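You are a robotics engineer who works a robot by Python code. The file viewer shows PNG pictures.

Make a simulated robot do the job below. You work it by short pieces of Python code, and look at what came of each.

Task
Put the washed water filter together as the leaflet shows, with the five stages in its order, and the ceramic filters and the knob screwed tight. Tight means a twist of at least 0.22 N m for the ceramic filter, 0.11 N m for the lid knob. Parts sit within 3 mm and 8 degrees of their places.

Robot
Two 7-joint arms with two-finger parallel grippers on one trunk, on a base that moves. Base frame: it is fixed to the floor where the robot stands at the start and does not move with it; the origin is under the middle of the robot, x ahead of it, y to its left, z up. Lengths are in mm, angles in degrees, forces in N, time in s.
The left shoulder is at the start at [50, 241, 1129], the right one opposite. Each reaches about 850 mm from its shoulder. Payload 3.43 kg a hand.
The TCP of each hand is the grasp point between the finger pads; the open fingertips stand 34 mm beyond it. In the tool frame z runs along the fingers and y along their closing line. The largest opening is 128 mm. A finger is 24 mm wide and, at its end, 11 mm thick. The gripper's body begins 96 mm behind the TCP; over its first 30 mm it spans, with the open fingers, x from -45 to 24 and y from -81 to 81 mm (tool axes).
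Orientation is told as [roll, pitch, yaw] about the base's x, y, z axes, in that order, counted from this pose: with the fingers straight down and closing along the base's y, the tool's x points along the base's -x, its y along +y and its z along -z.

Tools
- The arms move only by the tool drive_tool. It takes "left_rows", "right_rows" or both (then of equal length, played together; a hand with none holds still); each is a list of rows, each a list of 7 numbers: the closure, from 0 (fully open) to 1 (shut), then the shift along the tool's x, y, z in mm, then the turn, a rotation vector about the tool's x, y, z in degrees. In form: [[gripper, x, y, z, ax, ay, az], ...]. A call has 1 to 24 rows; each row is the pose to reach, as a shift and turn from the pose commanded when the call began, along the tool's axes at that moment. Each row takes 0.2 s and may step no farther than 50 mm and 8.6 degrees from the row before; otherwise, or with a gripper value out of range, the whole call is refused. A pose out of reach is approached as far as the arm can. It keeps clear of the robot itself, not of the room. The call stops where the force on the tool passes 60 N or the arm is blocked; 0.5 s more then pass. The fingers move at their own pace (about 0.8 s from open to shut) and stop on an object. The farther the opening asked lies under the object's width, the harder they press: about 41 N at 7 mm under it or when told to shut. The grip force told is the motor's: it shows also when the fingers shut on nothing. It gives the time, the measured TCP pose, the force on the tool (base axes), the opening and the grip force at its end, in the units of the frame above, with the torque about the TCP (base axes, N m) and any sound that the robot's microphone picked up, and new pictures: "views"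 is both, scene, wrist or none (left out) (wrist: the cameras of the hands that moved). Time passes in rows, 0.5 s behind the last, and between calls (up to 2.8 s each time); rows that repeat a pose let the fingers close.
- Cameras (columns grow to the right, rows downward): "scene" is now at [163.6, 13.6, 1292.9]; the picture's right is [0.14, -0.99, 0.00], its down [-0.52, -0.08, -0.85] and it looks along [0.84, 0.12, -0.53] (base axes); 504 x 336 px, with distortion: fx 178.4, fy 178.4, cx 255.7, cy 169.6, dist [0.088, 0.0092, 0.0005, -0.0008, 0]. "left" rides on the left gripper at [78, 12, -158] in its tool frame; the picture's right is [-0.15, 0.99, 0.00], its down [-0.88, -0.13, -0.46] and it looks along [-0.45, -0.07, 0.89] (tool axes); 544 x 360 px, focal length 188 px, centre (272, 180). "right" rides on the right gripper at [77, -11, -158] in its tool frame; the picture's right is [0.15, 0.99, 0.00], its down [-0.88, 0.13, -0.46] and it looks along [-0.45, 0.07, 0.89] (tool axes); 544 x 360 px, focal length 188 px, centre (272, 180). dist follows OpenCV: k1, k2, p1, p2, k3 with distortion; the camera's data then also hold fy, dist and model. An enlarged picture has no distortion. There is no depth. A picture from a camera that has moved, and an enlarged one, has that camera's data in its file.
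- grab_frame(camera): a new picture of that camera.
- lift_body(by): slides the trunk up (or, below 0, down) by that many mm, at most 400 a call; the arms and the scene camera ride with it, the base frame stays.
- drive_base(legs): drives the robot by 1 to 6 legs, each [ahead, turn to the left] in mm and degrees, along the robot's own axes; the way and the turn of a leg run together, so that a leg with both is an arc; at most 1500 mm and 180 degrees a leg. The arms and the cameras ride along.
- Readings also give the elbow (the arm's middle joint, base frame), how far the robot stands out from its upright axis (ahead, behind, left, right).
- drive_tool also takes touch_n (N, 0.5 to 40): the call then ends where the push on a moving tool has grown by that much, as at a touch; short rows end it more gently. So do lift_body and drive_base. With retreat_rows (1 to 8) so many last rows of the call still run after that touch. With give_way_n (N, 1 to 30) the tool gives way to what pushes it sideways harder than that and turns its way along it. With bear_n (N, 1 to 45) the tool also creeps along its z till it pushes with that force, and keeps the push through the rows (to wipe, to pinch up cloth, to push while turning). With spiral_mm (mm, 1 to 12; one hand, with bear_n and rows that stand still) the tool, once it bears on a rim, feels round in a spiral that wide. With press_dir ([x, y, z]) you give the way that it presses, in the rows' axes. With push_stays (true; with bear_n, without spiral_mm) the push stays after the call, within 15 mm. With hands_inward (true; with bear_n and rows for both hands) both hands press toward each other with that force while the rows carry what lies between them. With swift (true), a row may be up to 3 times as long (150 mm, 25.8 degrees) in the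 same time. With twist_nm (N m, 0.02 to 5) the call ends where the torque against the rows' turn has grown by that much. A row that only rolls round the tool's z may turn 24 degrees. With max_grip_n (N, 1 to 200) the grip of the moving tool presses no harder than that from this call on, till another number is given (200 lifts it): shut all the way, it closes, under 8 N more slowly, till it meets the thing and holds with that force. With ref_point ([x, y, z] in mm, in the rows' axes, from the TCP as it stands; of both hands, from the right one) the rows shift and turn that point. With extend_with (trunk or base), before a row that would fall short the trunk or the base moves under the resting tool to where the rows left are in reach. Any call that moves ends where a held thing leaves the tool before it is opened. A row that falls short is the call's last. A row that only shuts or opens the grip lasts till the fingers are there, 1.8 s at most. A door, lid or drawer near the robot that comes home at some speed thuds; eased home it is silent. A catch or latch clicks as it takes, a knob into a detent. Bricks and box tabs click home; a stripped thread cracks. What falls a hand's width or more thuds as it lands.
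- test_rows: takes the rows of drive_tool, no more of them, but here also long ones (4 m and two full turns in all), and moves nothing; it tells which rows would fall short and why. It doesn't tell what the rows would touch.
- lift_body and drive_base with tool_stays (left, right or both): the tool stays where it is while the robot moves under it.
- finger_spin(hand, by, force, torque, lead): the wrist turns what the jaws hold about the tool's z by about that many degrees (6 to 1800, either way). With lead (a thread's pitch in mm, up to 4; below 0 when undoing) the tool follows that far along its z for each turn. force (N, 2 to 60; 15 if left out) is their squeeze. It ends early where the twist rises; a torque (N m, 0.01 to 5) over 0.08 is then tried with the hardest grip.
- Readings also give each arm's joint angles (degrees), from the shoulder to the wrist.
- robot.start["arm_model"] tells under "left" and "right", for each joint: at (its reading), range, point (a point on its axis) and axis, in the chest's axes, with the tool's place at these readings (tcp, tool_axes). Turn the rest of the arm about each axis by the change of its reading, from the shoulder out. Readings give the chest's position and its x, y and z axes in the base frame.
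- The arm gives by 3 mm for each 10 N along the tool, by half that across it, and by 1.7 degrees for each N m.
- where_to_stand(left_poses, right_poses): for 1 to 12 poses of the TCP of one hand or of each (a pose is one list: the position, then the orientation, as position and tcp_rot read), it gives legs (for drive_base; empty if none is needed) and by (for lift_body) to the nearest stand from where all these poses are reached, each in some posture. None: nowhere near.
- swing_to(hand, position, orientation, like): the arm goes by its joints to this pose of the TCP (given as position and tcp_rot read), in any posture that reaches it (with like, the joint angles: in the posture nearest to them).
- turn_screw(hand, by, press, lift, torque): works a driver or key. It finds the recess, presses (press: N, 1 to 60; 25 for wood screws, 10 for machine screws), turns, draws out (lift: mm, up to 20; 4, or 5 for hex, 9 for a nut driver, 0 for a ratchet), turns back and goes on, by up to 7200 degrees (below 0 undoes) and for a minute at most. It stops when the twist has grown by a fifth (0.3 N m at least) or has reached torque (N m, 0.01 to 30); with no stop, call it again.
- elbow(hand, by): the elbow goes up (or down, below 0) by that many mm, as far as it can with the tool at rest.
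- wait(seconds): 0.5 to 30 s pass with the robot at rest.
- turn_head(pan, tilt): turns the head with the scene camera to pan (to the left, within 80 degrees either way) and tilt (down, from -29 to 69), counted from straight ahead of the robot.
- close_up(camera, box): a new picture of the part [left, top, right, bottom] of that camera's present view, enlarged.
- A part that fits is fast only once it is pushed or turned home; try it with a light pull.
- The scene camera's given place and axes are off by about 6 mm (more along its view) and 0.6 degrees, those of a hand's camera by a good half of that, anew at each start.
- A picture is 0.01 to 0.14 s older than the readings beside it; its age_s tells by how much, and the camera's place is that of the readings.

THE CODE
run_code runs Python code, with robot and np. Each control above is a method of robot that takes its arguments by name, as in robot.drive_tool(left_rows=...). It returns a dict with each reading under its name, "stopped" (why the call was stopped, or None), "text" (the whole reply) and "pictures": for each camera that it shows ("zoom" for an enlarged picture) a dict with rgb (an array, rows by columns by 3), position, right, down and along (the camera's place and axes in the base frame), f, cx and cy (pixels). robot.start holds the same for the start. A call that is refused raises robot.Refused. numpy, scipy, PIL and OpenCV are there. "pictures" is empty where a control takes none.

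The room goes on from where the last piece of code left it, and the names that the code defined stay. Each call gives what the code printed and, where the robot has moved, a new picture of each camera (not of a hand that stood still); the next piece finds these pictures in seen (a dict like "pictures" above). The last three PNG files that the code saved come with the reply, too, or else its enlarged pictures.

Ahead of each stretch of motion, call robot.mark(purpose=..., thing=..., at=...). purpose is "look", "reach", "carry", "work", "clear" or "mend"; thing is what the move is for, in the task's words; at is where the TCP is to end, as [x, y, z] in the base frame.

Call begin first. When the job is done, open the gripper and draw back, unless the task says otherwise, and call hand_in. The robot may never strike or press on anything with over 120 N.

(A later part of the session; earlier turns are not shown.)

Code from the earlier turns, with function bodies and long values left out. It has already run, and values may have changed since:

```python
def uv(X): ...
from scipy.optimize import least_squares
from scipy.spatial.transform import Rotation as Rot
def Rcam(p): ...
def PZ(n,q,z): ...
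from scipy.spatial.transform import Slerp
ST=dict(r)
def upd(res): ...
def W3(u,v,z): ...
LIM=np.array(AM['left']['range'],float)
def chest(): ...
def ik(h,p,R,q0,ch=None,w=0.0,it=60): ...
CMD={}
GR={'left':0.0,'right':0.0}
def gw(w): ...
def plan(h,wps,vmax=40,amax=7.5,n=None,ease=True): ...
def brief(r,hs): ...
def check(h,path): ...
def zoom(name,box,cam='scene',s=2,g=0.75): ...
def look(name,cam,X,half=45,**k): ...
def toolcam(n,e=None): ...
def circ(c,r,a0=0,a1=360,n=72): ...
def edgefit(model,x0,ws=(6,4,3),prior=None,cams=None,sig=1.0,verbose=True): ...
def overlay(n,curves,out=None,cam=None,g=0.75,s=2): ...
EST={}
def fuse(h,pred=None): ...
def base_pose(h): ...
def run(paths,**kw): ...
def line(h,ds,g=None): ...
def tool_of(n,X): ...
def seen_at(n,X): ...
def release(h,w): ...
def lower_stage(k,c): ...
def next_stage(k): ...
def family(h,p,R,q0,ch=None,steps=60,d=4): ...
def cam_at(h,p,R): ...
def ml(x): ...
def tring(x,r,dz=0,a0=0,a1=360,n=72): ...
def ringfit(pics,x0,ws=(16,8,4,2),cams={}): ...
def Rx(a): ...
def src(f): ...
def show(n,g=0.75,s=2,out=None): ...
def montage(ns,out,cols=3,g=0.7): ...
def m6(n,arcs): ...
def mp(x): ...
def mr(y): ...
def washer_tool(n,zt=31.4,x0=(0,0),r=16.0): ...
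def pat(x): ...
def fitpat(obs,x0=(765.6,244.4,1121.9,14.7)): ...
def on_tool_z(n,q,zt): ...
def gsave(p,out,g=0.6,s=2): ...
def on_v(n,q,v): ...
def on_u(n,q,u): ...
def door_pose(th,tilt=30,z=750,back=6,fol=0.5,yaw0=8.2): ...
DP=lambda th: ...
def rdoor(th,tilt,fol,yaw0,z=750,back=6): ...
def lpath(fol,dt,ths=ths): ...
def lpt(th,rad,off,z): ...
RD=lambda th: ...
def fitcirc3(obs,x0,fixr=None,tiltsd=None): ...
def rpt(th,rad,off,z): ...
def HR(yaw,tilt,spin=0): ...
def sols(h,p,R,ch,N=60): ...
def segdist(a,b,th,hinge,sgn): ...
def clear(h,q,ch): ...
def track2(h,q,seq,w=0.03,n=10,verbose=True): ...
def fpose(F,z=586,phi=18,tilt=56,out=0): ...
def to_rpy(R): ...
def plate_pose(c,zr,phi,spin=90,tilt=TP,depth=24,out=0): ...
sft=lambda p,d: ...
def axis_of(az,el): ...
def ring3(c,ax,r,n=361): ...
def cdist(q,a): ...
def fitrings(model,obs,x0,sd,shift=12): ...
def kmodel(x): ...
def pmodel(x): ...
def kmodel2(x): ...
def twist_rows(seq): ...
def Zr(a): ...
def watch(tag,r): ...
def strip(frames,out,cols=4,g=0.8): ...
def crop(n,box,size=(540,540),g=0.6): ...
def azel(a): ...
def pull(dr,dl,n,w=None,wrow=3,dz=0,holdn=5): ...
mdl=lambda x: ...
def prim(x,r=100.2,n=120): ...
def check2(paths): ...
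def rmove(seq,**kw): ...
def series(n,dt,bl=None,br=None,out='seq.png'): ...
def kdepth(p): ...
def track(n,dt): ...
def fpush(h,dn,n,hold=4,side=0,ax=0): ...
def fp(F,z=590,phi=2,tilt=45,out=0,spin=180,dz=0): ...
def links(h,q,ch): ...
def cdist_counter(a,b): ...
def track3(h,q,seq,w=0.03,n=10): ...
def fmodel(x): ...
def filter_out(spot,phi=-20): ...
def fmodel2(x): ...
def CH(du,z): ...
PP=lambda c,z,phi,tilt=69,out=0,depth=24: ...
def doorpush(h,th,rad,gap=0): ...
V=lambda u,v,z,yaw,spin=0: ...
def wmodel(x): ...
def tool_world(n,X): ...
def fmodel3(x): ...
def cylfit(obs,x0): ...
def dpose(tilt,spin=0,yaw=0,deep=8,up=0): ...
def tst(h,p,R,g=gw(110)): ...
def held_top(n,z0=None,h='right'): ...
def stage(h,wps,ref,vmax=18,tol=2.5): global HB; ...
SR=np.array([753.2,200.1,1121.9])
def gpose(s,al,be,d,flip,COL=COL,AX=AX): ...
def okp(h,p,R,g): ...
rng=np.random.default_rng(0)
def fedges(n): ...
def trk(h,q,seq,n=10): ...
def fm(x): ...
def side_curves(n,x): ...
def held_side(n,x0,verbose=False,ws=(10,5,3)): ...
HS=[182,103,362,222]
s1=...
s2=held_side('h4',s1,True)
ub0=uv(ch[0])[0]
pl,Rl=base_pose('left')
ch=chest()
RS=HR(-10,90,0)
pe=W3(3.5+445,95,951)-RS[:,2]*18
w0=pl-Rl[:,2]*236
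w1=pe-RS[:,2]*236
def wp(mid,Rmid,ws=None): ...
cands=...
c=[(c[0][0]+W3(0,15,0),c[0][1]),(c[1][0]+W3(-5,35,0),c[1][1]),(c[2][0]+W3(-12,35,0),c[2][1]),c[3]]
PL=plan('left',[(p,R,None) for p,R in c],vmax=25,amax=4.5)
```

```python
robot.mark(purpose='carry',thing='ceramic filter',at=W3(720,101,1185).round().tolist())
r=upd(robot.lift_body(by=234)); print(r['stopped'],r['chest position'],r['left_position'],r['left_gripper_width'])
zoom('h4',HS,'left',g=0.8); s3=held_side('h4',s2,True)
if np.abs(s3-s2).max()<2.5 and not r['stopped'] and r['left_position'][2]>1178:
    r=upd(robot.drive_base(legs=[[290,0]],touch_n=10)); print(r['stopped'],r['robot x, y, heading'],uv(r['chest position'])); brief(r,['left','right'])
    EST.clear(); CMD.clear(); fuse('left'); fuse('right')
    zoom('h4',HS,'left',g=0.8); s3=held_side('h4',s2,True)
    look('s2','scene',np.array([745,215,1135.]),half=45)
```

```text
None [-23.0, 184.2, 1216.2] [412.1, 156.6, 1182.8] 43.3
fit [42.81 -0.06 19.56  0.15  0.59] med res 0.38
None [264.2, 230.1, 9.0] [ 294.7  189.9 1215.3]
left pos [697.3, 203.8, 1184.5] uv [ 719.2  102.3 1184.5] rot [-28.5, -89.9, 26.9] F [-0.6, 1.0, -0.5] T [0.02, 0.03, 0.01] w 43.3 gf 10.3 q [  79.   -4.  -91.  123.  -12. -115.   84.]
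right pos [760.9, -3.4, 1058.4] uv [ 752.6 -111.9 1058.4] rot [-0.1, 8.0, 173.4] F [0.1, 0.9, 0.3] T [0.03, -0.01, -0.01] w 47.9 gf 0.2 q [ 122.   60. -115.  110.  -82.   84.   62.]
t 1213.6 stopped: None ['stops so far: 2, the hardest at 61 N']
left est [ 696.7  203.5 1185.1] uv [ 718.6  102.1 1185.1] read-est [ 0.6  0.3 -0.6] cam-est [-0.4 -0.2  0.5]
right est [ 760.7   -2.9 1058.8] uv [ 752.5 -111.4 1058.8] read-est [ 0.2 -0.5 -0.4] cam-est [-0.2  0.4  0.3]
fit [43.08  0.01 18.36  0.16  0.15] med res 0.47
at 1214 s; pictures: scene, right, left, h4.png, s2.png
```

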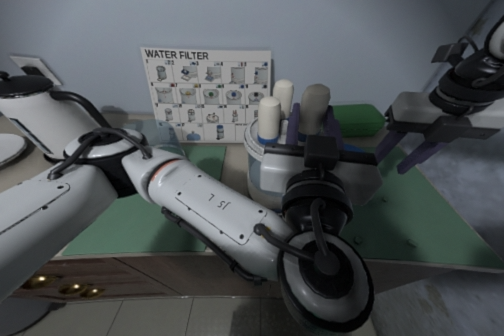

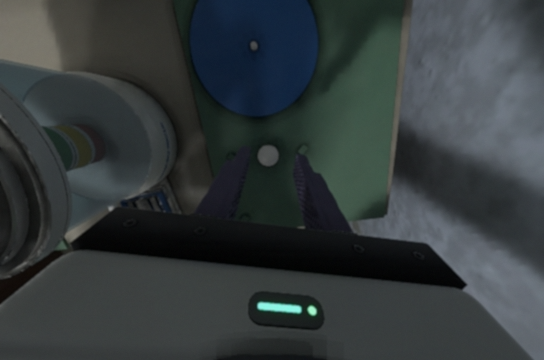

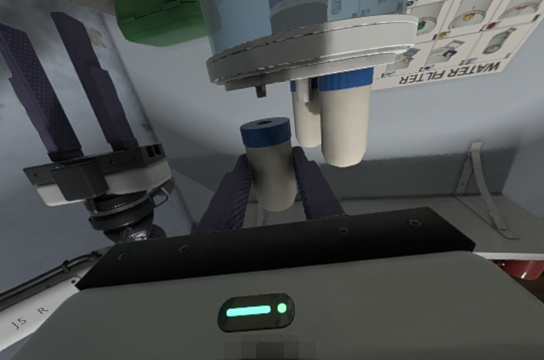

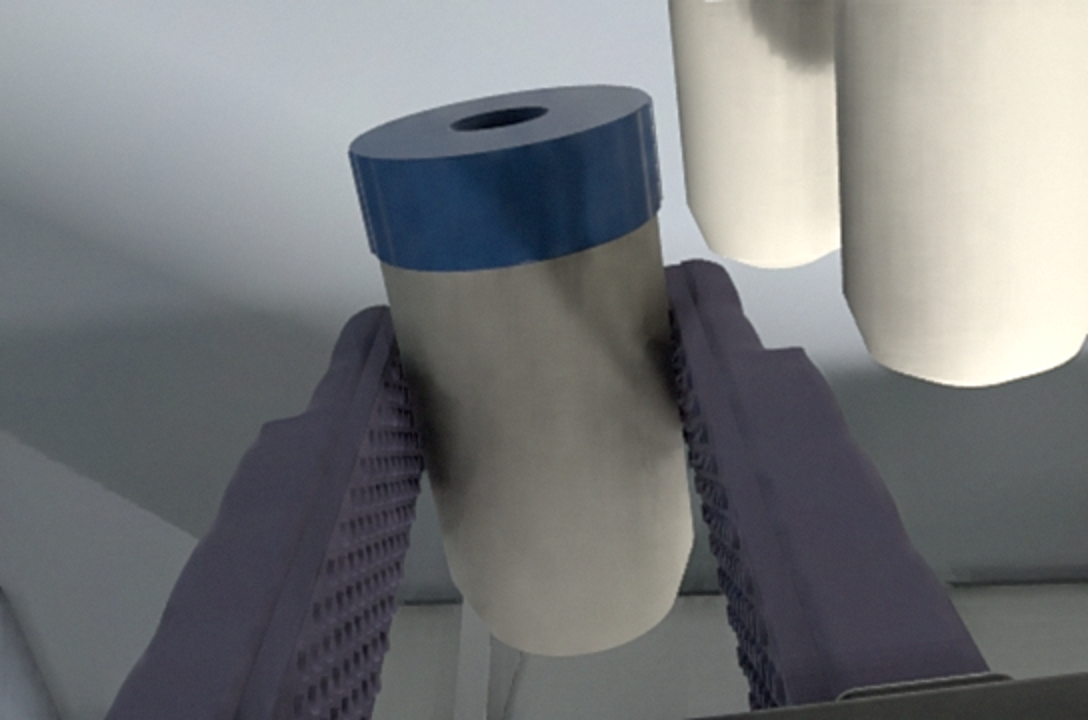

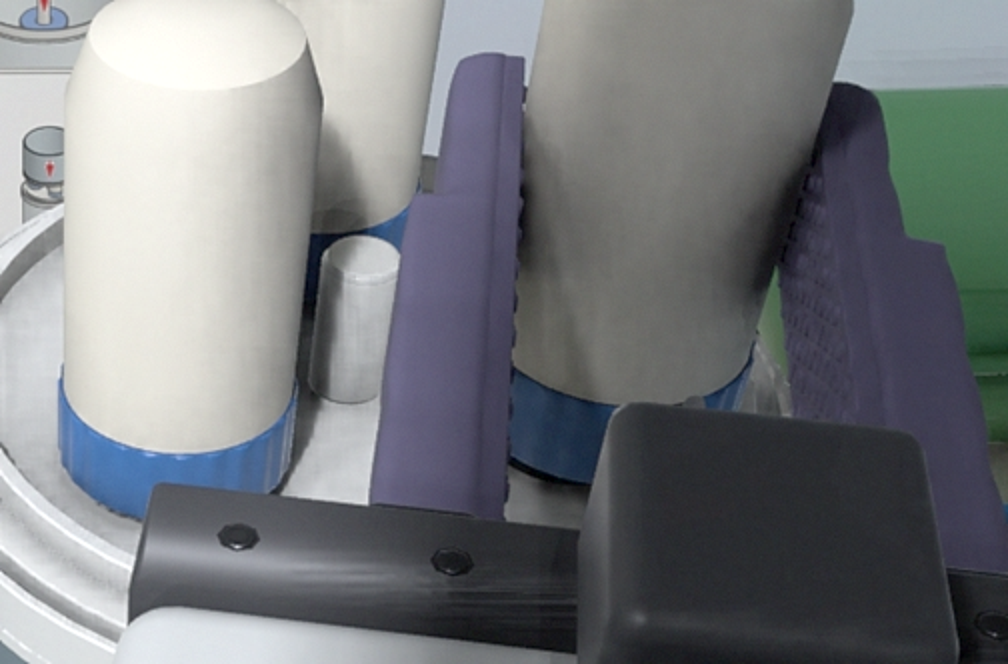

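```python
look('t0','left',np.array([750,215,1130.]),half=75,g=0.7)
hold=np.array([43.1,0,18.2])
ph=np.array([SR[0],SR[1],1129.0])-RS@hold
PL=plan('left',[(ph+W3(-12,2,4),RS,None),(ph,RS,None)],n=10)
RT=HR(-8,0,180); pw=W3(785,-45,1262)
PRr=plan('right',[(W3(765,-95,1190),HR(-12,3,180),None),(pw,RT,gw(62))],n=10)
if check2({'left':PL,'right':PRr}):
    robot.mark(purpose='carry',thing='ceramic filter',at=ph.round().tolist())
    r=run({'left':PL,'right':PRr})
    look('t1','left',np.array([750,215,1130.]),half=75,g=0.7); look('t2','right',np.array([760,230,1130.]),half=70); look('t3','scene',np.array([750,230,1150.]),half=48)
```

```text
every row is in reach
left pos [735.1, 199.2, 1170.0] uv [ 756.    92.3 1170. ] rot [-32.0, -89.9, 30.4] F [0.1, -0.1, -1.8] T [-0.01, 0.0, 0.01] w 43.3 gf 10.3 q [  78.   -2.  -91.  117.  -12. -107.   85.]
right pos [782.0, 67.1, 1262.3] uv [ 783.6  -45.1 1262.3] rot [0.2, -0.3, -179.6] F [-0.5, 0.5, -0.4] T [0.02, 0.03, 0.0] w 61.8 gf 0.1 q [ 133.   34. -108.   71.  -58.  108.   45.]
t 1216.6 stopped: None ["left joints allow a turn about the tool's z of: [150.0, -130.0]", "right joints allow a turn about the tool's z of: [140.0, -220.0]", 'stops so far: 2, the hardest at 61 N']
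left est [ 734.9  199.8 1170.9] uv [ 755.9   93.  1170.9] read-est [ 0.2 -0.6 -0.9] cam-est [-0.2 -0.6 -0.8]
right est [ 782.4   67.6 1262.2] uv [ 784.1  -44.7 1262.2] read-est [-0.4 -0.5  0.1] cam-est [-0.9  0.7  0.1]
at 1217 s; pictures: scene, right, left, t1.png, t2.png, t3.png
```

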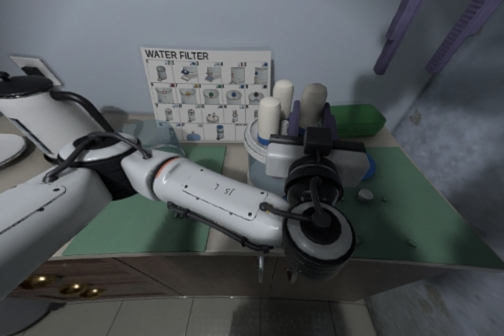

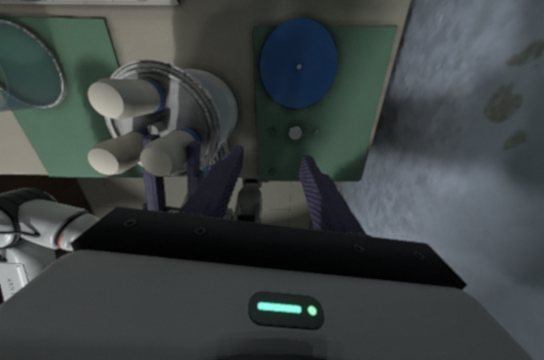

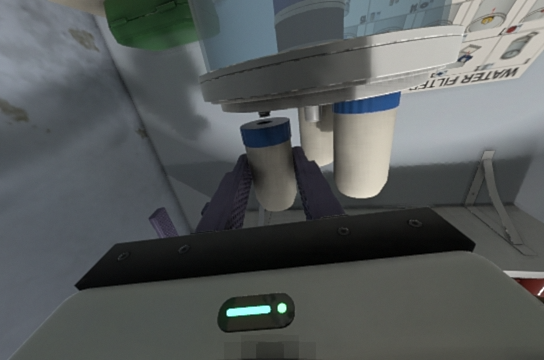

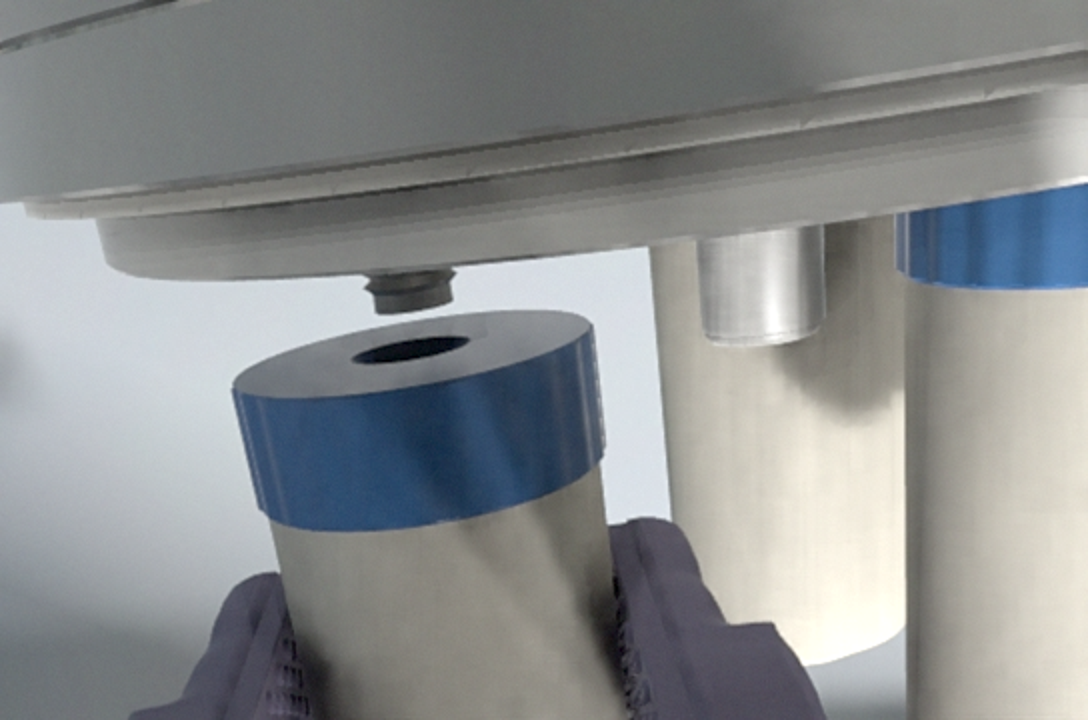

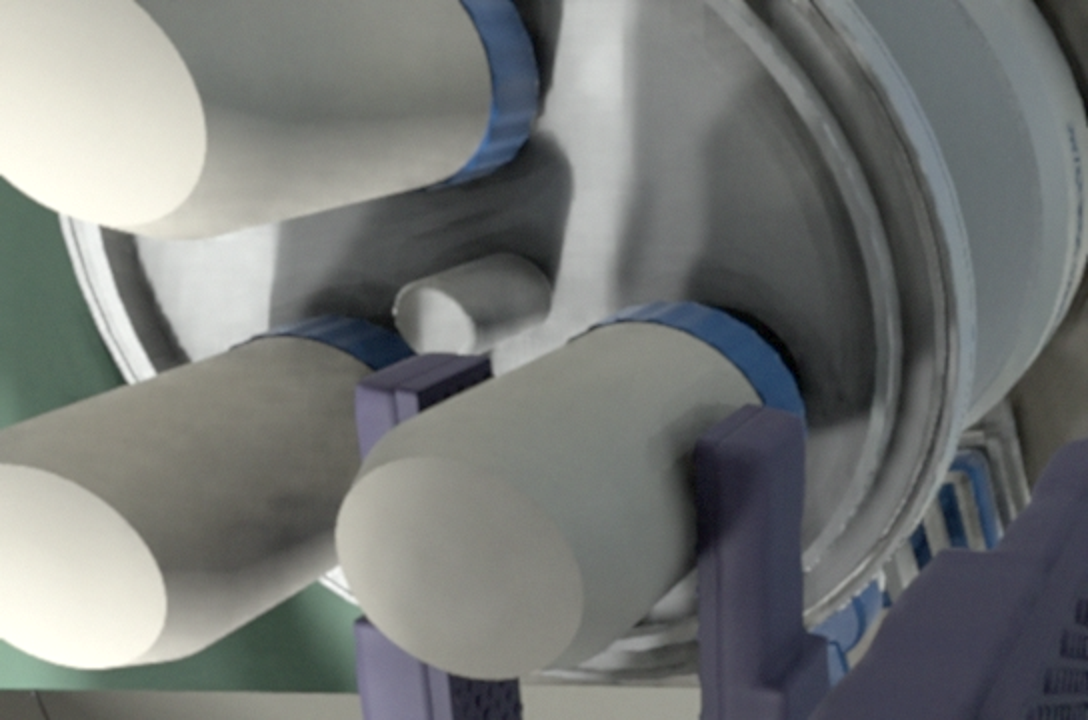

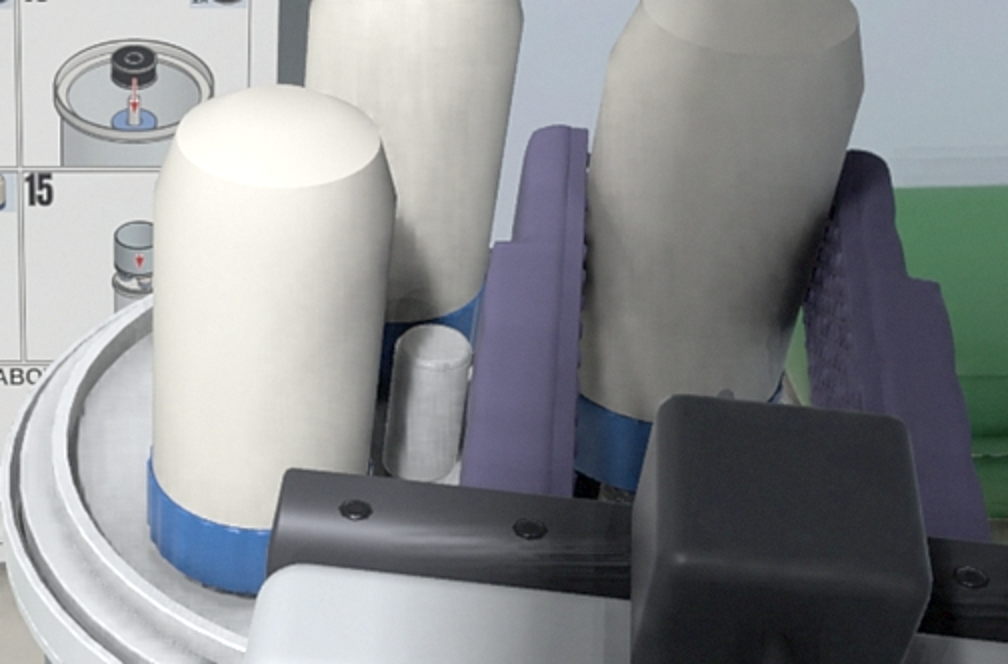

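```python
def cfit(n,Q,z,r,x0):
    P=np.array([PZ(n,q,z)[:2] for q in Q]); s=least_squares(lambda x:np.hypot(*(P-x).T)-r,x0); print(n,s.x.round(1),s.fun.round(1)); return s.x
B_=cfit('t2',[(465,2),(485,45),(492,95),(485,135),(460,170)],1124,22.4,[810,256])
L_=cfit('t2',[(245,343),(290,335),(340,348),(375,370)],1124,22.4,[733,277])
H_=cfit('t2',[(580,336),(620,323),(670,326),(720,352),(760,400)],1143.4,22.4,[753,200])
Ht=cfit('t2',[(337,530),(360,480),(430,457),(520,480),(580,570),(560,645),(490,678),(400,650),(350,590)],1212.4,18.3,[753,200])
P_=cfit('t2',[(397,315),(420,288),(450,295),(475,330),(440,352),(410,340)],1134,7.5,[765,244])
W_=cfit('t2',[(740,312),(770,328),(790,355),(800,385)],1106,16,[753,200])
Rz=lambda a:np.array([[np.cos(np.radians(a)),-np.sin(np.radians(a))],[np.sin(np.radians(a)),np.cos(np.radians(a))]])
Rp=L_+Rz(-60)@(B_-L_); print('R from B,L',Rp.round(1),'offset',(Rp-H_).round(1),'from post',(3*P_-B_-L_-H_).round(1),'washer',(W_-H_).round(1))
# side view
def ray_tool(n,q,z):
    tc=toolcam(n); d=Rcam(tc)@np.array([(q[0]/2-tc['cx'])/tc['f'],(q[1]/2-tc['cy'])/tc['f'],1]); return tc['position']+d*(z-tc['position'][2])/d[2]
print('stud',ray_tool('t1',(414,305),18.2).round(1),'hole',ray_tool('t1',(411,350),18.2).round(1))
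print('axes',uv(RS[:,1]),uv(RS[:,2]))
```

```text
t2 [810.6 259.1] [ 0.2 -0.  -0.3 -0.1  0.2]
t2 [733.1 280.5] [-0.   0.   0.  -0.1]
t2 [752.4 202. ] [-0.1 -0.2  0.2  0.1 -0.2]
t2 [752.7 202.8] [-0.4 -0.4 -0.5  0.9 -0.2 -1.  -0.   0.6 -0.1]
t2 [765.9 247.3] [-0.1 -1.  -1.  -0.3 -1.5 -0.4]
t2 [753.6 203.5] [-0.2  0.3 -0.1 -0.1]
R from B,L [753.3 202.7] offset [0.9 0.7] from post [1.5 0.2] washer [1.1 1.5]
stud [48.5  1.3 18.2] hole [43.2  0.  18.2]
axes [0.2 1.  0. ] [ 1.  -0.2 -0. ]
at 1217 s; pictures: none, as the robot has not moved
```

```python
robot.mark(purpose='carry',thing='ceramic filter',at=(ph+[1,1,-15]).round().tolist())
r=run({'left':line('left',[(1.0,1.1,-z) for z in (1.5,3.5,6,8.5,11,13,15,17,19)])},touch_n=3)
zoom('h4',HS,'left',g=0.8); s4=held_side('h4',s2,True); print('bottom',(EST['left'][0]+EST['left'][1]@s4[:3]).round(1))
look('t1','left',np.array([750,215,1140.]),half=95,g=0.7); look('t2','right',np.array([760,230,1140.]),half=80)
```

```text
left off by [-0.2  0.1  4.9]
left pos [735.7, 201.0, 1156.8] uv [ 756.8   94.  1156.8] rot [-11.9, -89.9, 10.3] F [-1.3, -1.0, -0.3] T [0.02, 0.03, -0.01] w 42.9 gf 9.2 q [  76.   -1.  -93.  116.  -14. -107.   86.]
t 1218.8 stopped: stopped in row 8 (left hand): the force on the tool changed by as much as was asked; the commanded pose now lies on the row's line, as far along as the tool got ["left joints allow a turn about the tool's z of: [150.0, -130.0]", 'stops so far: 2, the hardest at 61 N', "stopped in row 8 (left hand): the force on the tool changed by as much as was asked; the commanded pose now lies on the row's line, as far along as the tool got"]
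left est [ 735.2  200.7 1156.9] uv [ 756.3   93.8 1156.9] read-est [ 0.5  0.3 -0.1] cam-est [-0.4 -0.2  0.1]
fit [41.7  -0.12 21.19  0.05 -1.79] med res 0.4
bottom [ 756.3  200.  1115.2]
at 1219 s; pictures: scene, left, h4.png, t1.png, t2.png
```

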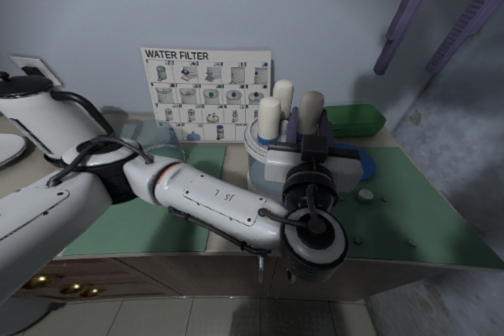

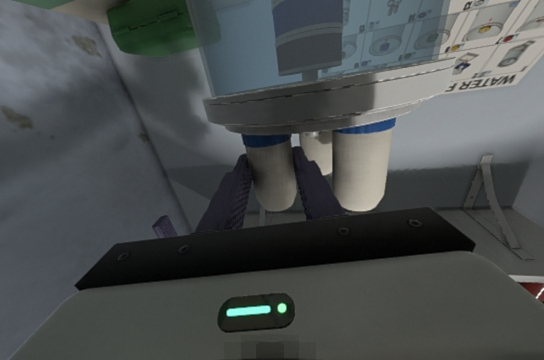

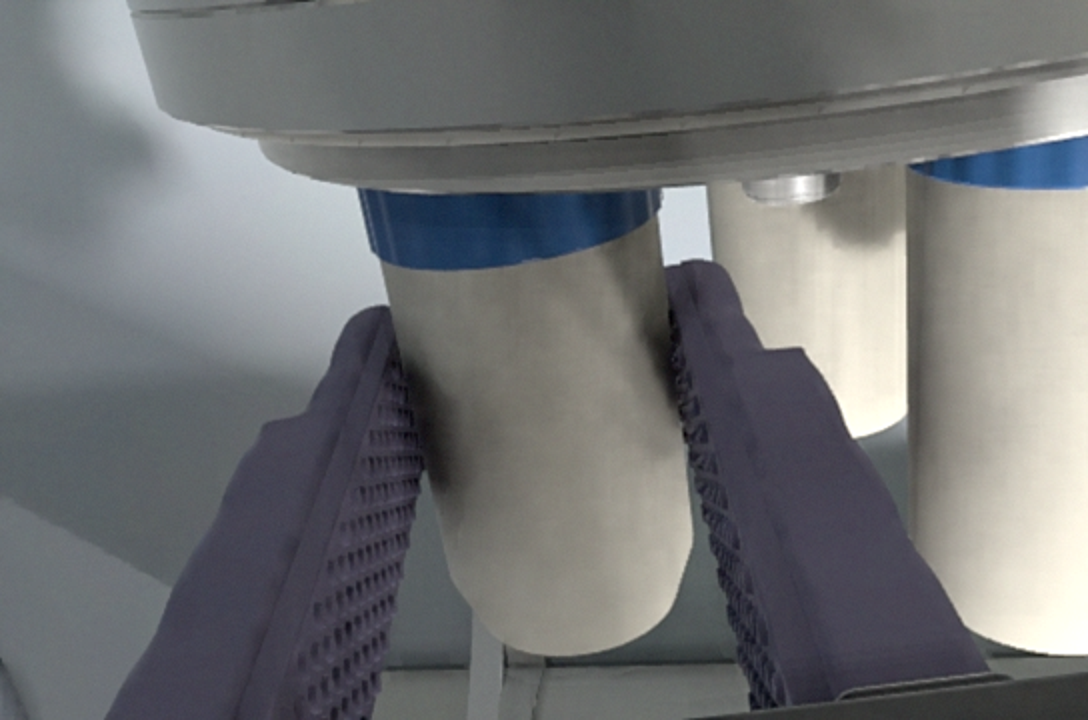

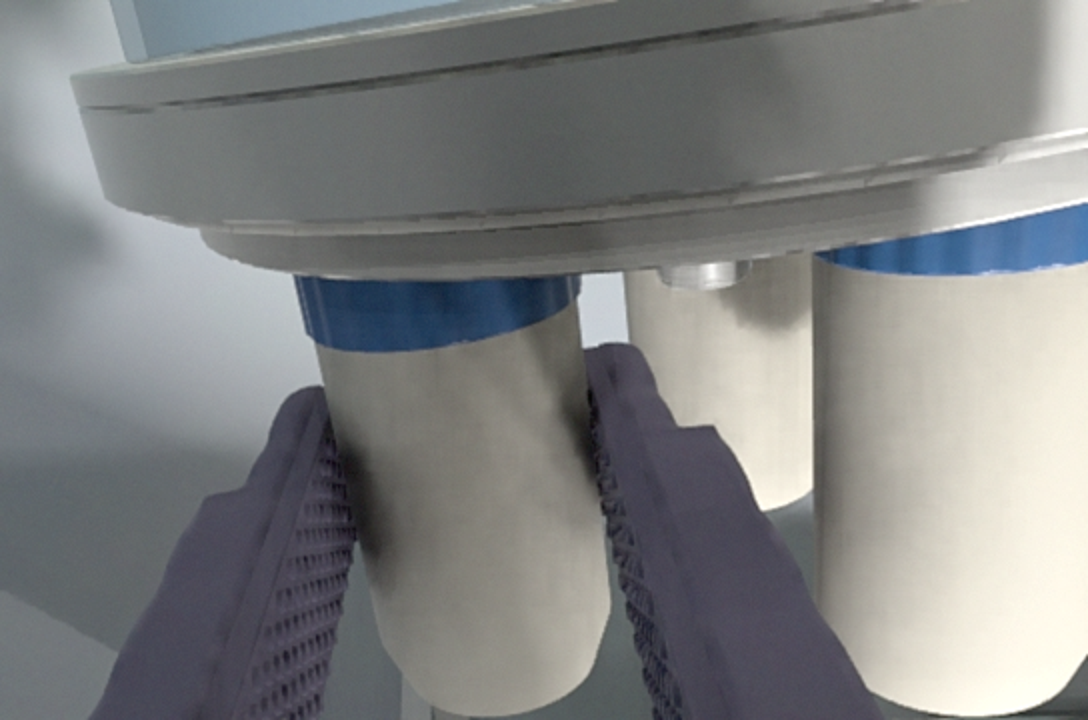

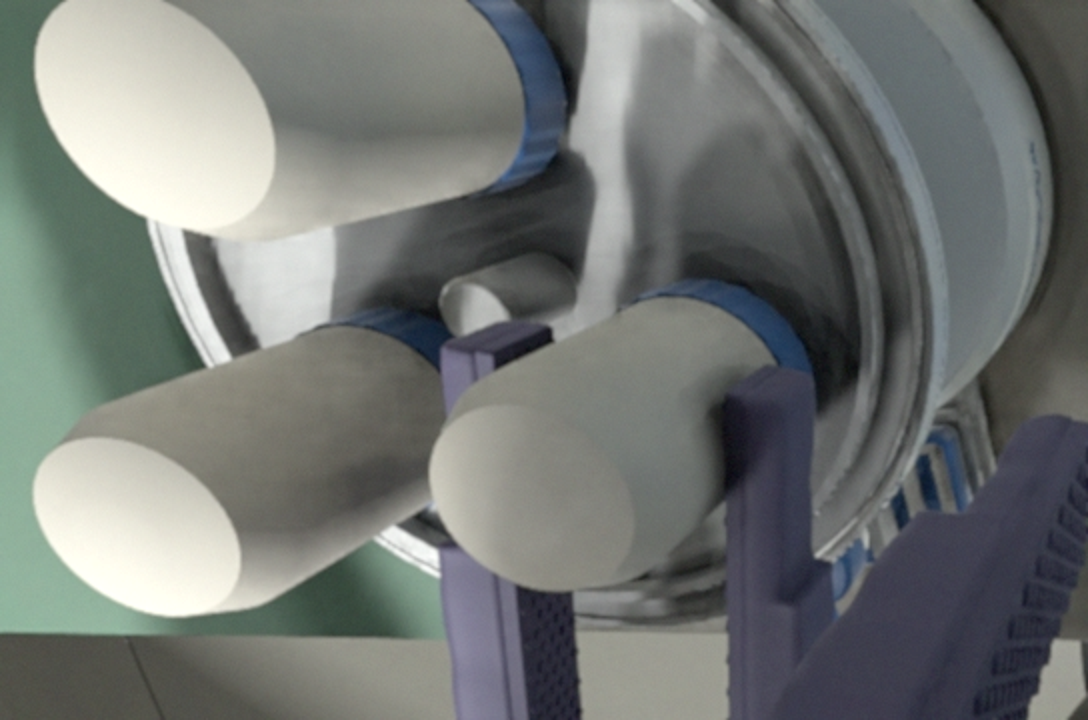

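```python
pl,Rl=base_pose('left'); ch=chest()
UT=W3(870,530,1010); TC=np.array([765.6,244.5,1206])
def pinch(c,ang,side,tilt,deep=24,spin=0,r=84.5):
    """side=+1: the rim point lies to the tool's left of the centre"""
    R=HR(ang-90*side,tilt,spin); pt=np.array(c)+W3(r*np.cos(np.radians(ang)),r*np.sin(np.radians(ang)),-deep/2)
    return pt-R[:,2]*(34.4-deep/2/np.cos(np.radians(tilt))),R
out=[(pl,Rl,ch),(pl-Rl[:,2]*42+[0,0,10],Rl,ch),(W3(725,130,1240),HR(-15,80,0),ch),(W3(760,330,1210),HR(-20,55,0),ch)]
for name,a0,a1,side in (('near',-150,186.5,-1),('near2',-125,186.5,-1),('left',125,66.5,1)):
  for tilt in (20,32):
    print(name,tilt)
    p0,R0=pinch(UT,a0,side,tilt); p1,R1=pinch(TC,a1,side,tilt)
    trk('left',ST['left_joint angles'],out+[(p0+[0,0,60],R0,ch),(p0,R0,ch),(p0+[0,0,200],R0,ch),(p1+[0,0,108],R1,ch),(p1,R1,ch)])
```

```text
near 20
   [ 715.  101. 1167.] err 0.0 marg 8 jump 5 el [522. 367. 972.] wr [ 482.  141. 1167.] [36.0, -9.0, -73.0, 123.0, -47.0, -93.0, 47.0]
   [ 725.  130. 1240.] err 0.0 marg 6 jump 4 el [ 583.  350. 1040.] wr [ 501.  190. 1281.] [52.0, -13.0, -56.0, 129.0, -20.0, -109.0, 36.0]
   [ 760.  330. 1210.] err 8.9 marg 0 jump 12 el [ 548.  663. 1210.] wr [ 578.  396. 1345.] [85.0, 50.0, -53.0, 134.0, 63.0, -88.0, 57.0]
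   [ 793.  494. 1078.] err 0.0 marg 12 jump 9 el [ 498.  699. 1215.] wr [ 753.  564. 1300.] [88.0, 62.0, -71.0, 95.0, 100.0, -89.0, -27.0]
   [ 793.  494. 1018.] err 0.0 marg 28 jump 2 el [ 489.  704. 1204.] wr [ 753.  564. 1240.] [84.0, 64.0, -78.0, 97.0, 98.0, -79.0, -28.0]
   [ 793.  494. 1218.] err 0.0 marg 15 jump 3 el [ 512.  677. 1299.] wr [ 753.  564. 1440.] [115.0, 55.0, -84.0, 82.0, 112.0, -100.0, -27.0]
   [ 708.  131. 1322.] err 0.0 marg 16 jump 7 el [ 586.  452. 1404.] wr [ 699.  211. 1544.] [127.0, 7.0, -80.0, 66.0, 125.0, -96.0, -13.0]
   [ 708.  131. 1214.] err 0.0 marg 20 jump 2 el [ 613.  487. 1354.] wr [ 699.  211. 1436.] [116.0, 13.0, -83.0, 85.0, 118.0, -84.0, -7.0]
near 32
   [ 715.  101. 1167.] err 0.0 marg 8 jump 5 el [522. 367. 972.] wr [ 482.  141. 1167.] [36.0, -9.0, -73.0, 123.0, -47.0, -93.0, 47.0]
   [ 725.  130. 1240.] err 0.0 marg 6 jump 4 el [ 583.  350. 1040.] wr [ 501.  190. 1281.] [52.0, -13.0, -56.0, 129.0, -20.0, -109.0, 36.0]
   [ 760.  330. 1210.] err 8.9 marg 0 jump 12 el [ 548.  663. 1210.] wr [ 578.  396. 1345.] [85.0, 50.0, -53.0, 134.0, 63.0, -88.0, 57.0]
   [ 792.  497. 1075.] err 0.0 marg 11 jump 10 el [ 463.  716. 1189.] wr [ 729.  605. 1275.] [74.0, 68.0, -59.0, 98.0, 104.0, -80.0, -32.0]
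   [ 792.  497. 1015.] err 0.0 marg 36 jump 1 el [ 453.  718. 1176.] wr [ 729.  605. 1215.] [67.0, 70.0, -61.0, 99.0, 101.0, -71.0, -36.0]
   [ 792.  497. 1215.] err 0.0 marg 20 jump 4 el [ 495.  699. 1251.] wr [ 729.  605. 1415.] [100.0, 62.0, -66.0, 87.0, 111.0, -95.0, -28.0]
   [ 708.  134. 1319.] err 0.0 marg 21 jump 6 el [ 603.  501. 1366.] wr [ 693.  258. 1519.] [118.0, 15.0, -71.0, 79.0, 120.0, -87.0, -9.0]
   [ 708.  134. 1211.] err 0.0 marg 29 jump 2 el [ 618.  532. 1313.] wr [ 693.  258. 1411.] [108.0, 21.0, -76.0, 96.0, 113.0, -76.0, -5.0]
near2 20
   [ 715.  101. 1167.] err 0.0 marg 8 jump 5 el [522. 367. 972.] wr [ 482.  141. 1167.] [36.0, -9.0, -73.0, 123.0, -47.0, -93.0, 47.0]
   [ 725.  130. 1240.] err 0.0 marg 6 jump 4 el [ 583.  350. 1040.] wr [ 501.  190. 1281.] [52.0, -13.0, -56.0, 129.0, -20.0, -109.0, 36.0]
   [ 760.  330. 1210.] err 8.9 marg 0 jump 12 el [ 548.  663. 1210.] wr [ 578.  396. 1345.] [85.0, 50.0, -53.0, 134.0, 63.0, -88.0, 57.0]
   [ 816.  465. 1078.] err 0.0 marg 12 jump 5 el [ 517.  687. 1224.] wr [ 750.  511. 1300.] [91.0, 58.0, -76.0, 99.0, 91.0, -85.0, 6.0]
   [ 816.  465. 1018.] err 0.0 marg 32 jump 1 el [ 511.  691. 1208.] wr [ 750.  511. 1240.] [87.0, 59.0, -81.0, 101.0, 87.0, -76.0, 6.0]
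   [ 816.  465. 1218.] err 0.0 marg 20 jump 3 el [ 527.  663. 1307.] wr [ 750.  511. 1440.] [115.0, 51.0, -85.0, 86.0, 104.0, -95.0, 3.0]
   [ 708.  131. 1322.] err 0.0 marg 17 jump 6 el [ 590.  451. 1399.] wr [ 699.  211. 1544.] [125.0, 6.0, -77.0, 66.0, 123.0, -98.0, -13.0]
   [ 708.  131. 1214.] err 0.0 marg 19 jump 2 el [ 614.  487. 1352.] wr [ 699.  211. 1436.] [116.0, 13.0, -82.0, 85.0, 117.0, -85.0, -7.0]
near2 32
   [ 715.  101. 1167.] err 0.0 marg 8 jump 5 el [522. 367. 972.] wr [ 482.  141. 1167.] [36.0, -9.0, -73.0, 123.0, -47.0, -93.0, 47.0]
   [ 725.  130. 1240.] err 0.0 marg 6 jump 4 el [ 583.  350. 1040.] wr [ 501.  190. 1281.] [52.0, -13.0, -56.0, 129.0, -20.0, -109.0, 36.0]
   [ 760.  330. 1210.] err 8.9 marg 0 jump 12 el [ 548.  663. 1210.] wr [ 578.  396. 1345.] [85.0, 50.0, -53.0, 134.0, 63.0, -88.0, 57.0]
   [ 813.  467. 1075.] err 0.0 marg 11 jump 6 el [ 477.  710. 1196.] wr [ 710.  539. 1275.] [78.0, 66.0, -65.0, 108.0, 87.0, -74.0, 5.0]
   [ 813.  467. 1015.] err 0.0 marg 35 jump 1 el [ 468.  713. 1180.] wr [ 710.  539. 1215.] [72.0, 67.0, -68.0, 109.0, 83.0, -65.0, 5.0]
   [ 813.  467. 1215.] err 0.0 marg 26 jump 4 el [ 504.  692. 1259.] wr [ 710.  539. 1415.] [102.0, 59.0, -68.0, 97.0, 98.0, -89.0, 5.0]
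   [ 708.  134. 1319.] err 0.0 marg 26 jump 6 el [ 606.  498. 1361.] wr [ 693.  258. 1519.] [117.0, 15.0, -69.0, 79.0, 119.0, -89.0, -8.0]
   [ 708.  134. 1211.] err 0.0 marg 28 jump 2 el [ 620.  530. 1307.] wr [ 693.  258. 1411.] [107.0, 21.0, -75.0, 96.0, 111.0, -77.0, -5.0]
left 20
   [ 715.  101. 1167.] err 0.0 marg 8 jump 5 el [522. 367. 972.] wr [ 482.  141. 1167.] [36.0, -9.0, -73.0, 123.0, -47.0, -93.0, 47.0]
   [ 725.  130. 1240.] err 0.0 marg 6 jump 4 el [ 583.  350. 1040.] wr [ 501.  190. 1281.] [52.0, -13.0, -56.0, 129.0, -20.0, -109.0, 36.0]
   [ 760.  330. 1210.] err 8.9 marg 0 jump 12 el [ 548.  663. 1210.] wr [ 578.  396. 1345.] [85.0, 50.0, -53.0, 134.0, 63.0, -88.0, 57.0]
   [ 816.  595. 1078.] err 0.0 marg 11 jump 7 el [ 496.  699. 1241.] wr [ 749.  549. 1300.] [99.0, 62.0, -86.0, 97.0, 77.0, -93.0, 67.0]
   [ 816.  595. 1018.] err 0.0 marg 23 jump 2 el [ 491.  703. 1229.] wr [ 749.  549. 1240.] [95.0, 63.0, -92.0, 99.0, 74.0, -85.0, 70.0]
   [ 816.  595. 1218.] err 0.0 marg 12 jump 3 el [ 502.  674. 1324.] wr [ 749.  549. 1440.] [124.0, 54.0, -98.0, 84.0, 89.0, -103.0, 60.0]
   [ 820.  213. 1322.] err 0.0 marg 13 jump 8 el [ 582.  458. 1409.] wr [ 746.  246. 1544.] [128.0, 8.0, -88.0, 58.0, 110.0, -98.0, 30.0]
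   [ 820.  213. 1214.] err 0.0 marg 19 jump 3 el [ 602.  501. 1369.] wr [ 746.  246. 1436.] [120.0, 16.0, -92.0, 79.0, 105.0, -86.0, 40.0]
left 32
   [ 715.  101. 1167.] err 0.0 marg 8 jump 5 el [522. 367. 972.] wr [ 482.  141. 1167.] [36.0, -9.0, -73.0, 123.0, -47.0, -93.0, 47.0]
   [ 725.  130. 1240.] err 0.0 marg 6 jump 4 el [ 583.  350. 1040.] wr [ 501.  190. 1281.] [52.0, -13.0, -56.0, 129.0, -20.0, -109.0, 36.0]
   [ 760.  330. 1210.] err 8.9 marg 0 jump 12 el [ 548.  663. 1210.] wr [ 578.  396. 1345.] [85.0, 50.0, -53.0, 134.0, 63.0, -88.0, 57.0]
   [ 813.  593. 1075.] err 0.0 marg 10 jump 5 el [ 480.  709. 1227.] wr [ 710.  522. 1275.] [94.0, 66.0, -83.0, 109.0, 64.0, -91.0, 75.0]
   [ 813.  593. 1015.] err 0.0 marg 25 jump 1 el [ 477.  711. 1214.] wr [ 710.  522. 1215.] [89.0, 67.0, -89.0, 110.0, 58.0, -84.0, 79.0]
   [ 813.  593. 1215.] err 0.0 marg 14 jump 4 el [ 488.  690. 1303.] wr [ 710.  522. 1415.] [120.0, 59.0, -92.0, 98.0, 78.0, -101.0, 67.0]
   [ 816.  215. 1319.] err 0.0 marg 16 jump 6 el [ 580.  510. 1396.] wr [ 702.  264. 1519.] [126.0, 18.0, -84.0, 77.0, 101.0, -88.0, 40.0]
   [ 816.  215. 1211.] err 0.0 marg 28 jump 2 el [ 596.  540. 1354.] wr [ 702.  264. 1411.] [118.0, 23.0, -89.0, 94.0, 93.0, -78.0, 50.0]
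at 1219 s; pictures: none, as the robot has not moved
```

```python
p0,R0=pinch(UT,-140,-1,12)
GR['left']=gw(56)
P1=plan('left',[(pl-Rl[:,2]*26+[0,0,3],Rl,None),(pl-Rl[:,2]*42+[0,0,30],Rl,None),(W3(728,115,1232),HR(-13,80,0),None),(W3(745,215,1240),HR(-20,62,0),None),(W3(765,340,1190),HR(-30,35,0),None),(p0+[0,0,75],R0,gw(30))],vmax=30,amax=6)
print(len(P1))
if check('left',P1):
    robot.mark(purpose='clear',thing='ceramic filter',at=(p0+[0,0,75]).round().tolist())
    release('left',56)
    zoom('h4',HS,'left',g=0.8)
    r=run({'left':P1})
    look('t3','scene',np.array([750,230,1150.]),half=48); look('t2','right',np.array([760,230,1140.]),half=80)
```

```text
23
every row is in reach
left pos [727.1, 590.2, 1093.1] uv [ 803.8  480.5 1093.1] rot [-0.2, -12.3, -42.1] F [-0.4, 0.1, -0.3] T [0.01, -0.04, 0.03] w 35.0 gf 0.1 q [  80.   50.  -56.   91.   87. -105.  -13.]
t 1224.7 stopped: None ["left joints allow a turn about the tool's z of: [160.0, -180.0]", 'stops so far: 2, the hardest at 61 N']
left est [ 726.8  589.6 1094.1] uv [ 803.5  479.9 1094.1] read-est [ 0.3  0.6 -1. ] cam-est [1.2 0.6 0.2]
at 1225 s; pictures: scene, left, h4.png, t3.png, t2.png
```

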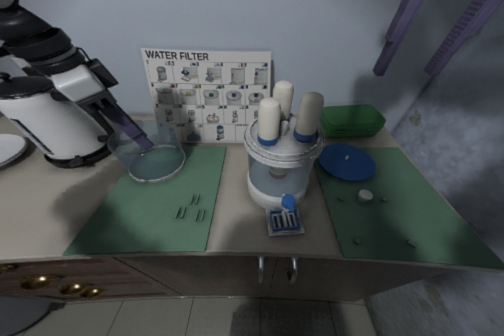

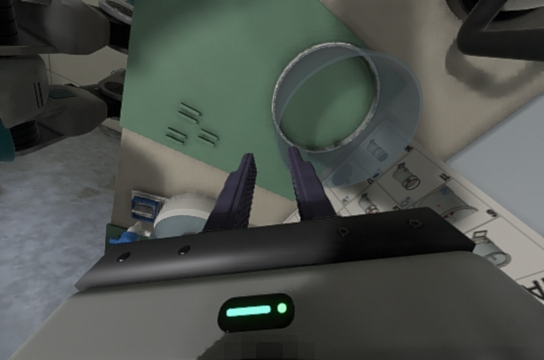

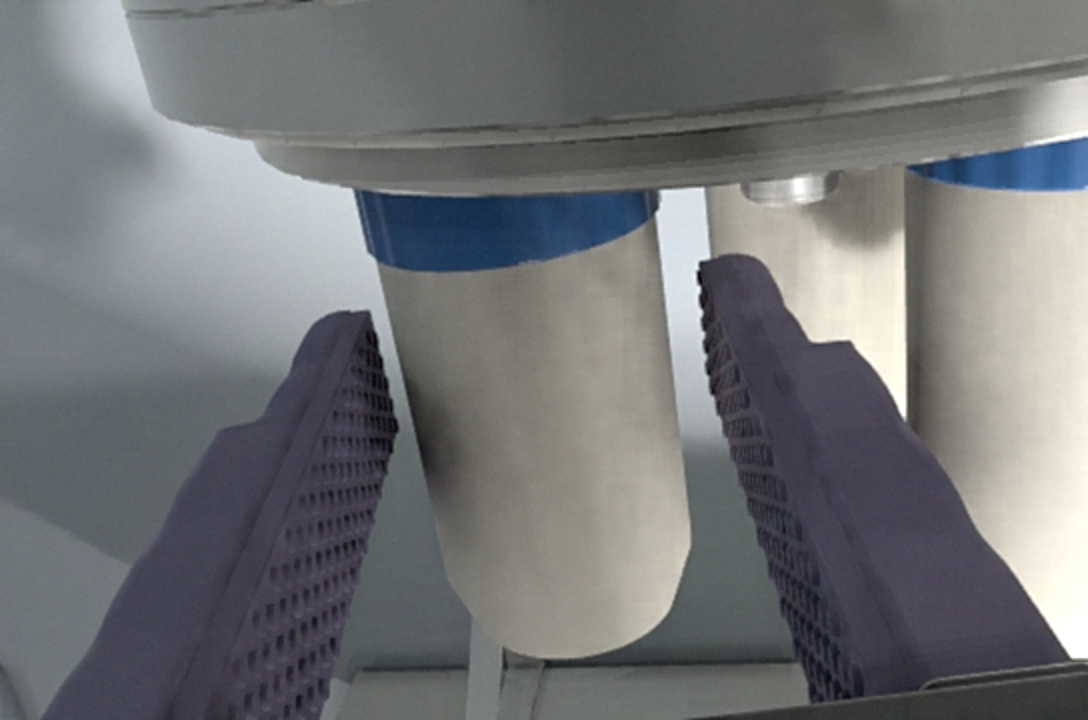

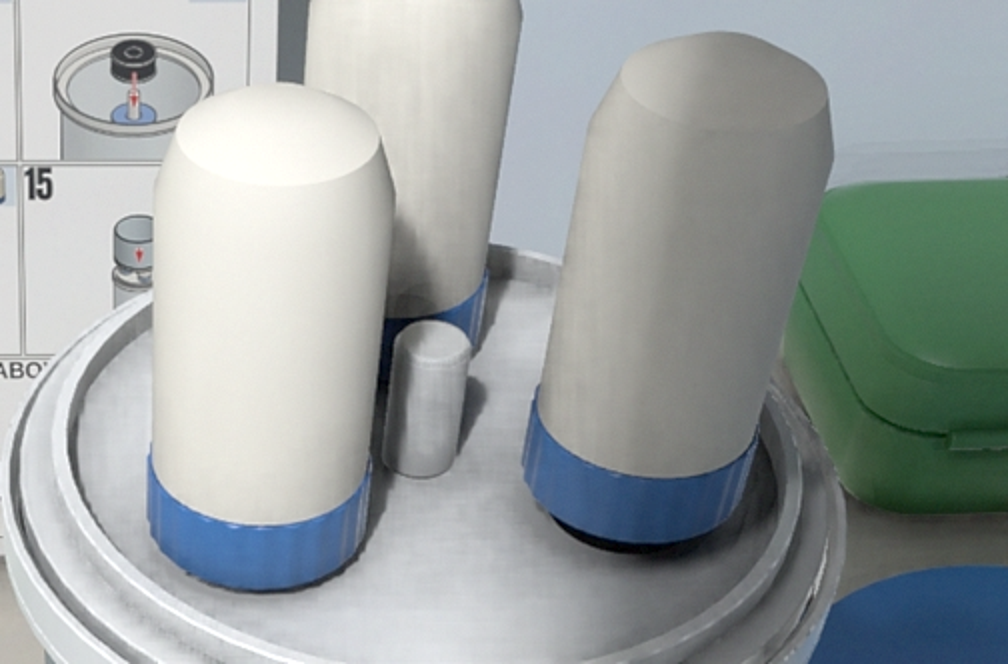

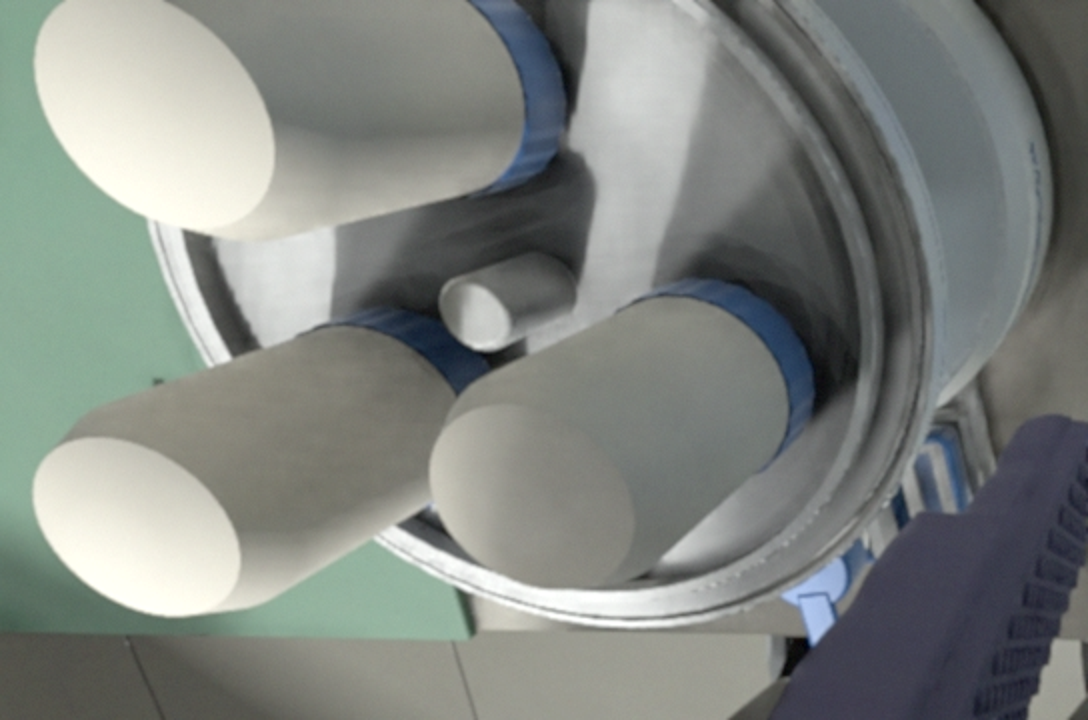

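```python
pr,Rr=base_pose('right')
tgt=np.array([753.3,201.0,1243.0])
PRr=plan('right',[((pr+tgt)/2+[0,0,2],RT,None),(tgt,RT,gw(56))],vmax=26)
if check('right',PRr):
    robot.mark(purpose='reach',thing='ceramic filter',at=[753,201,1187.5])
    r=run({'right':PRr})
    look('t2','right',np.array([753,201,1180.]),half=60,g=1.0)
    xf=edgefit(lambda x:[('t2',circ(x,18.3))],[753.3,201,1198],ws=(14,7,3)); print(seen_at('t2',xf).round(1),tool_of('t2',xf).round(1))
    xf2=edgefit(lambda x:[('t2',circ([x[0],x[1],1197.8],x[2]))],[753.3,201,18.3],ws=(14,7,3))
    xc=edgefit(lambda x:[('t2',circ([x[0],x[1],1128.8],22.3,-60,60))],[753.3,201],ws=(10,5,3))
    overlay('t2',[circ(xf,18.3),circ([*xc,1128.8],22.3)])
```

```text
every row is in reach
right pos [752.4, 200.0, 1244.1] uv [ 773.2   90.6 1244.1] rot [0.2, -0.3, -179.6] F [0.3, 0.5, 0.1] T [0.01, 0.03, 0.0] w 58.9 gf 0.0 q [ 130.   19. -104.   71.  -54.  102.   60.]
t 1227.4 stopped: None ["right joints allow a turn about the tool's z of: [130.0, -230.0]", 'stops so far: 2, the hardest at 61 N']
right est [ 752.6  200.9 1243.5] uv [ 773.5   91.5 1243.5] read-est [-0.2 -0.9  0.6] cam-est [-0.8  0.6  0.1]
fit [ 752.09  201.97 1196.96] med res 0.14
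[ 752.9  201.5 1196.8] [ 0.5 -0.7 46.6]
fit [752.4  202.02  18.22] med res 0.14
fit [752.69 202.01] med res 0.22
at 1227 s; pictures: scene, right, left, t2.png
```

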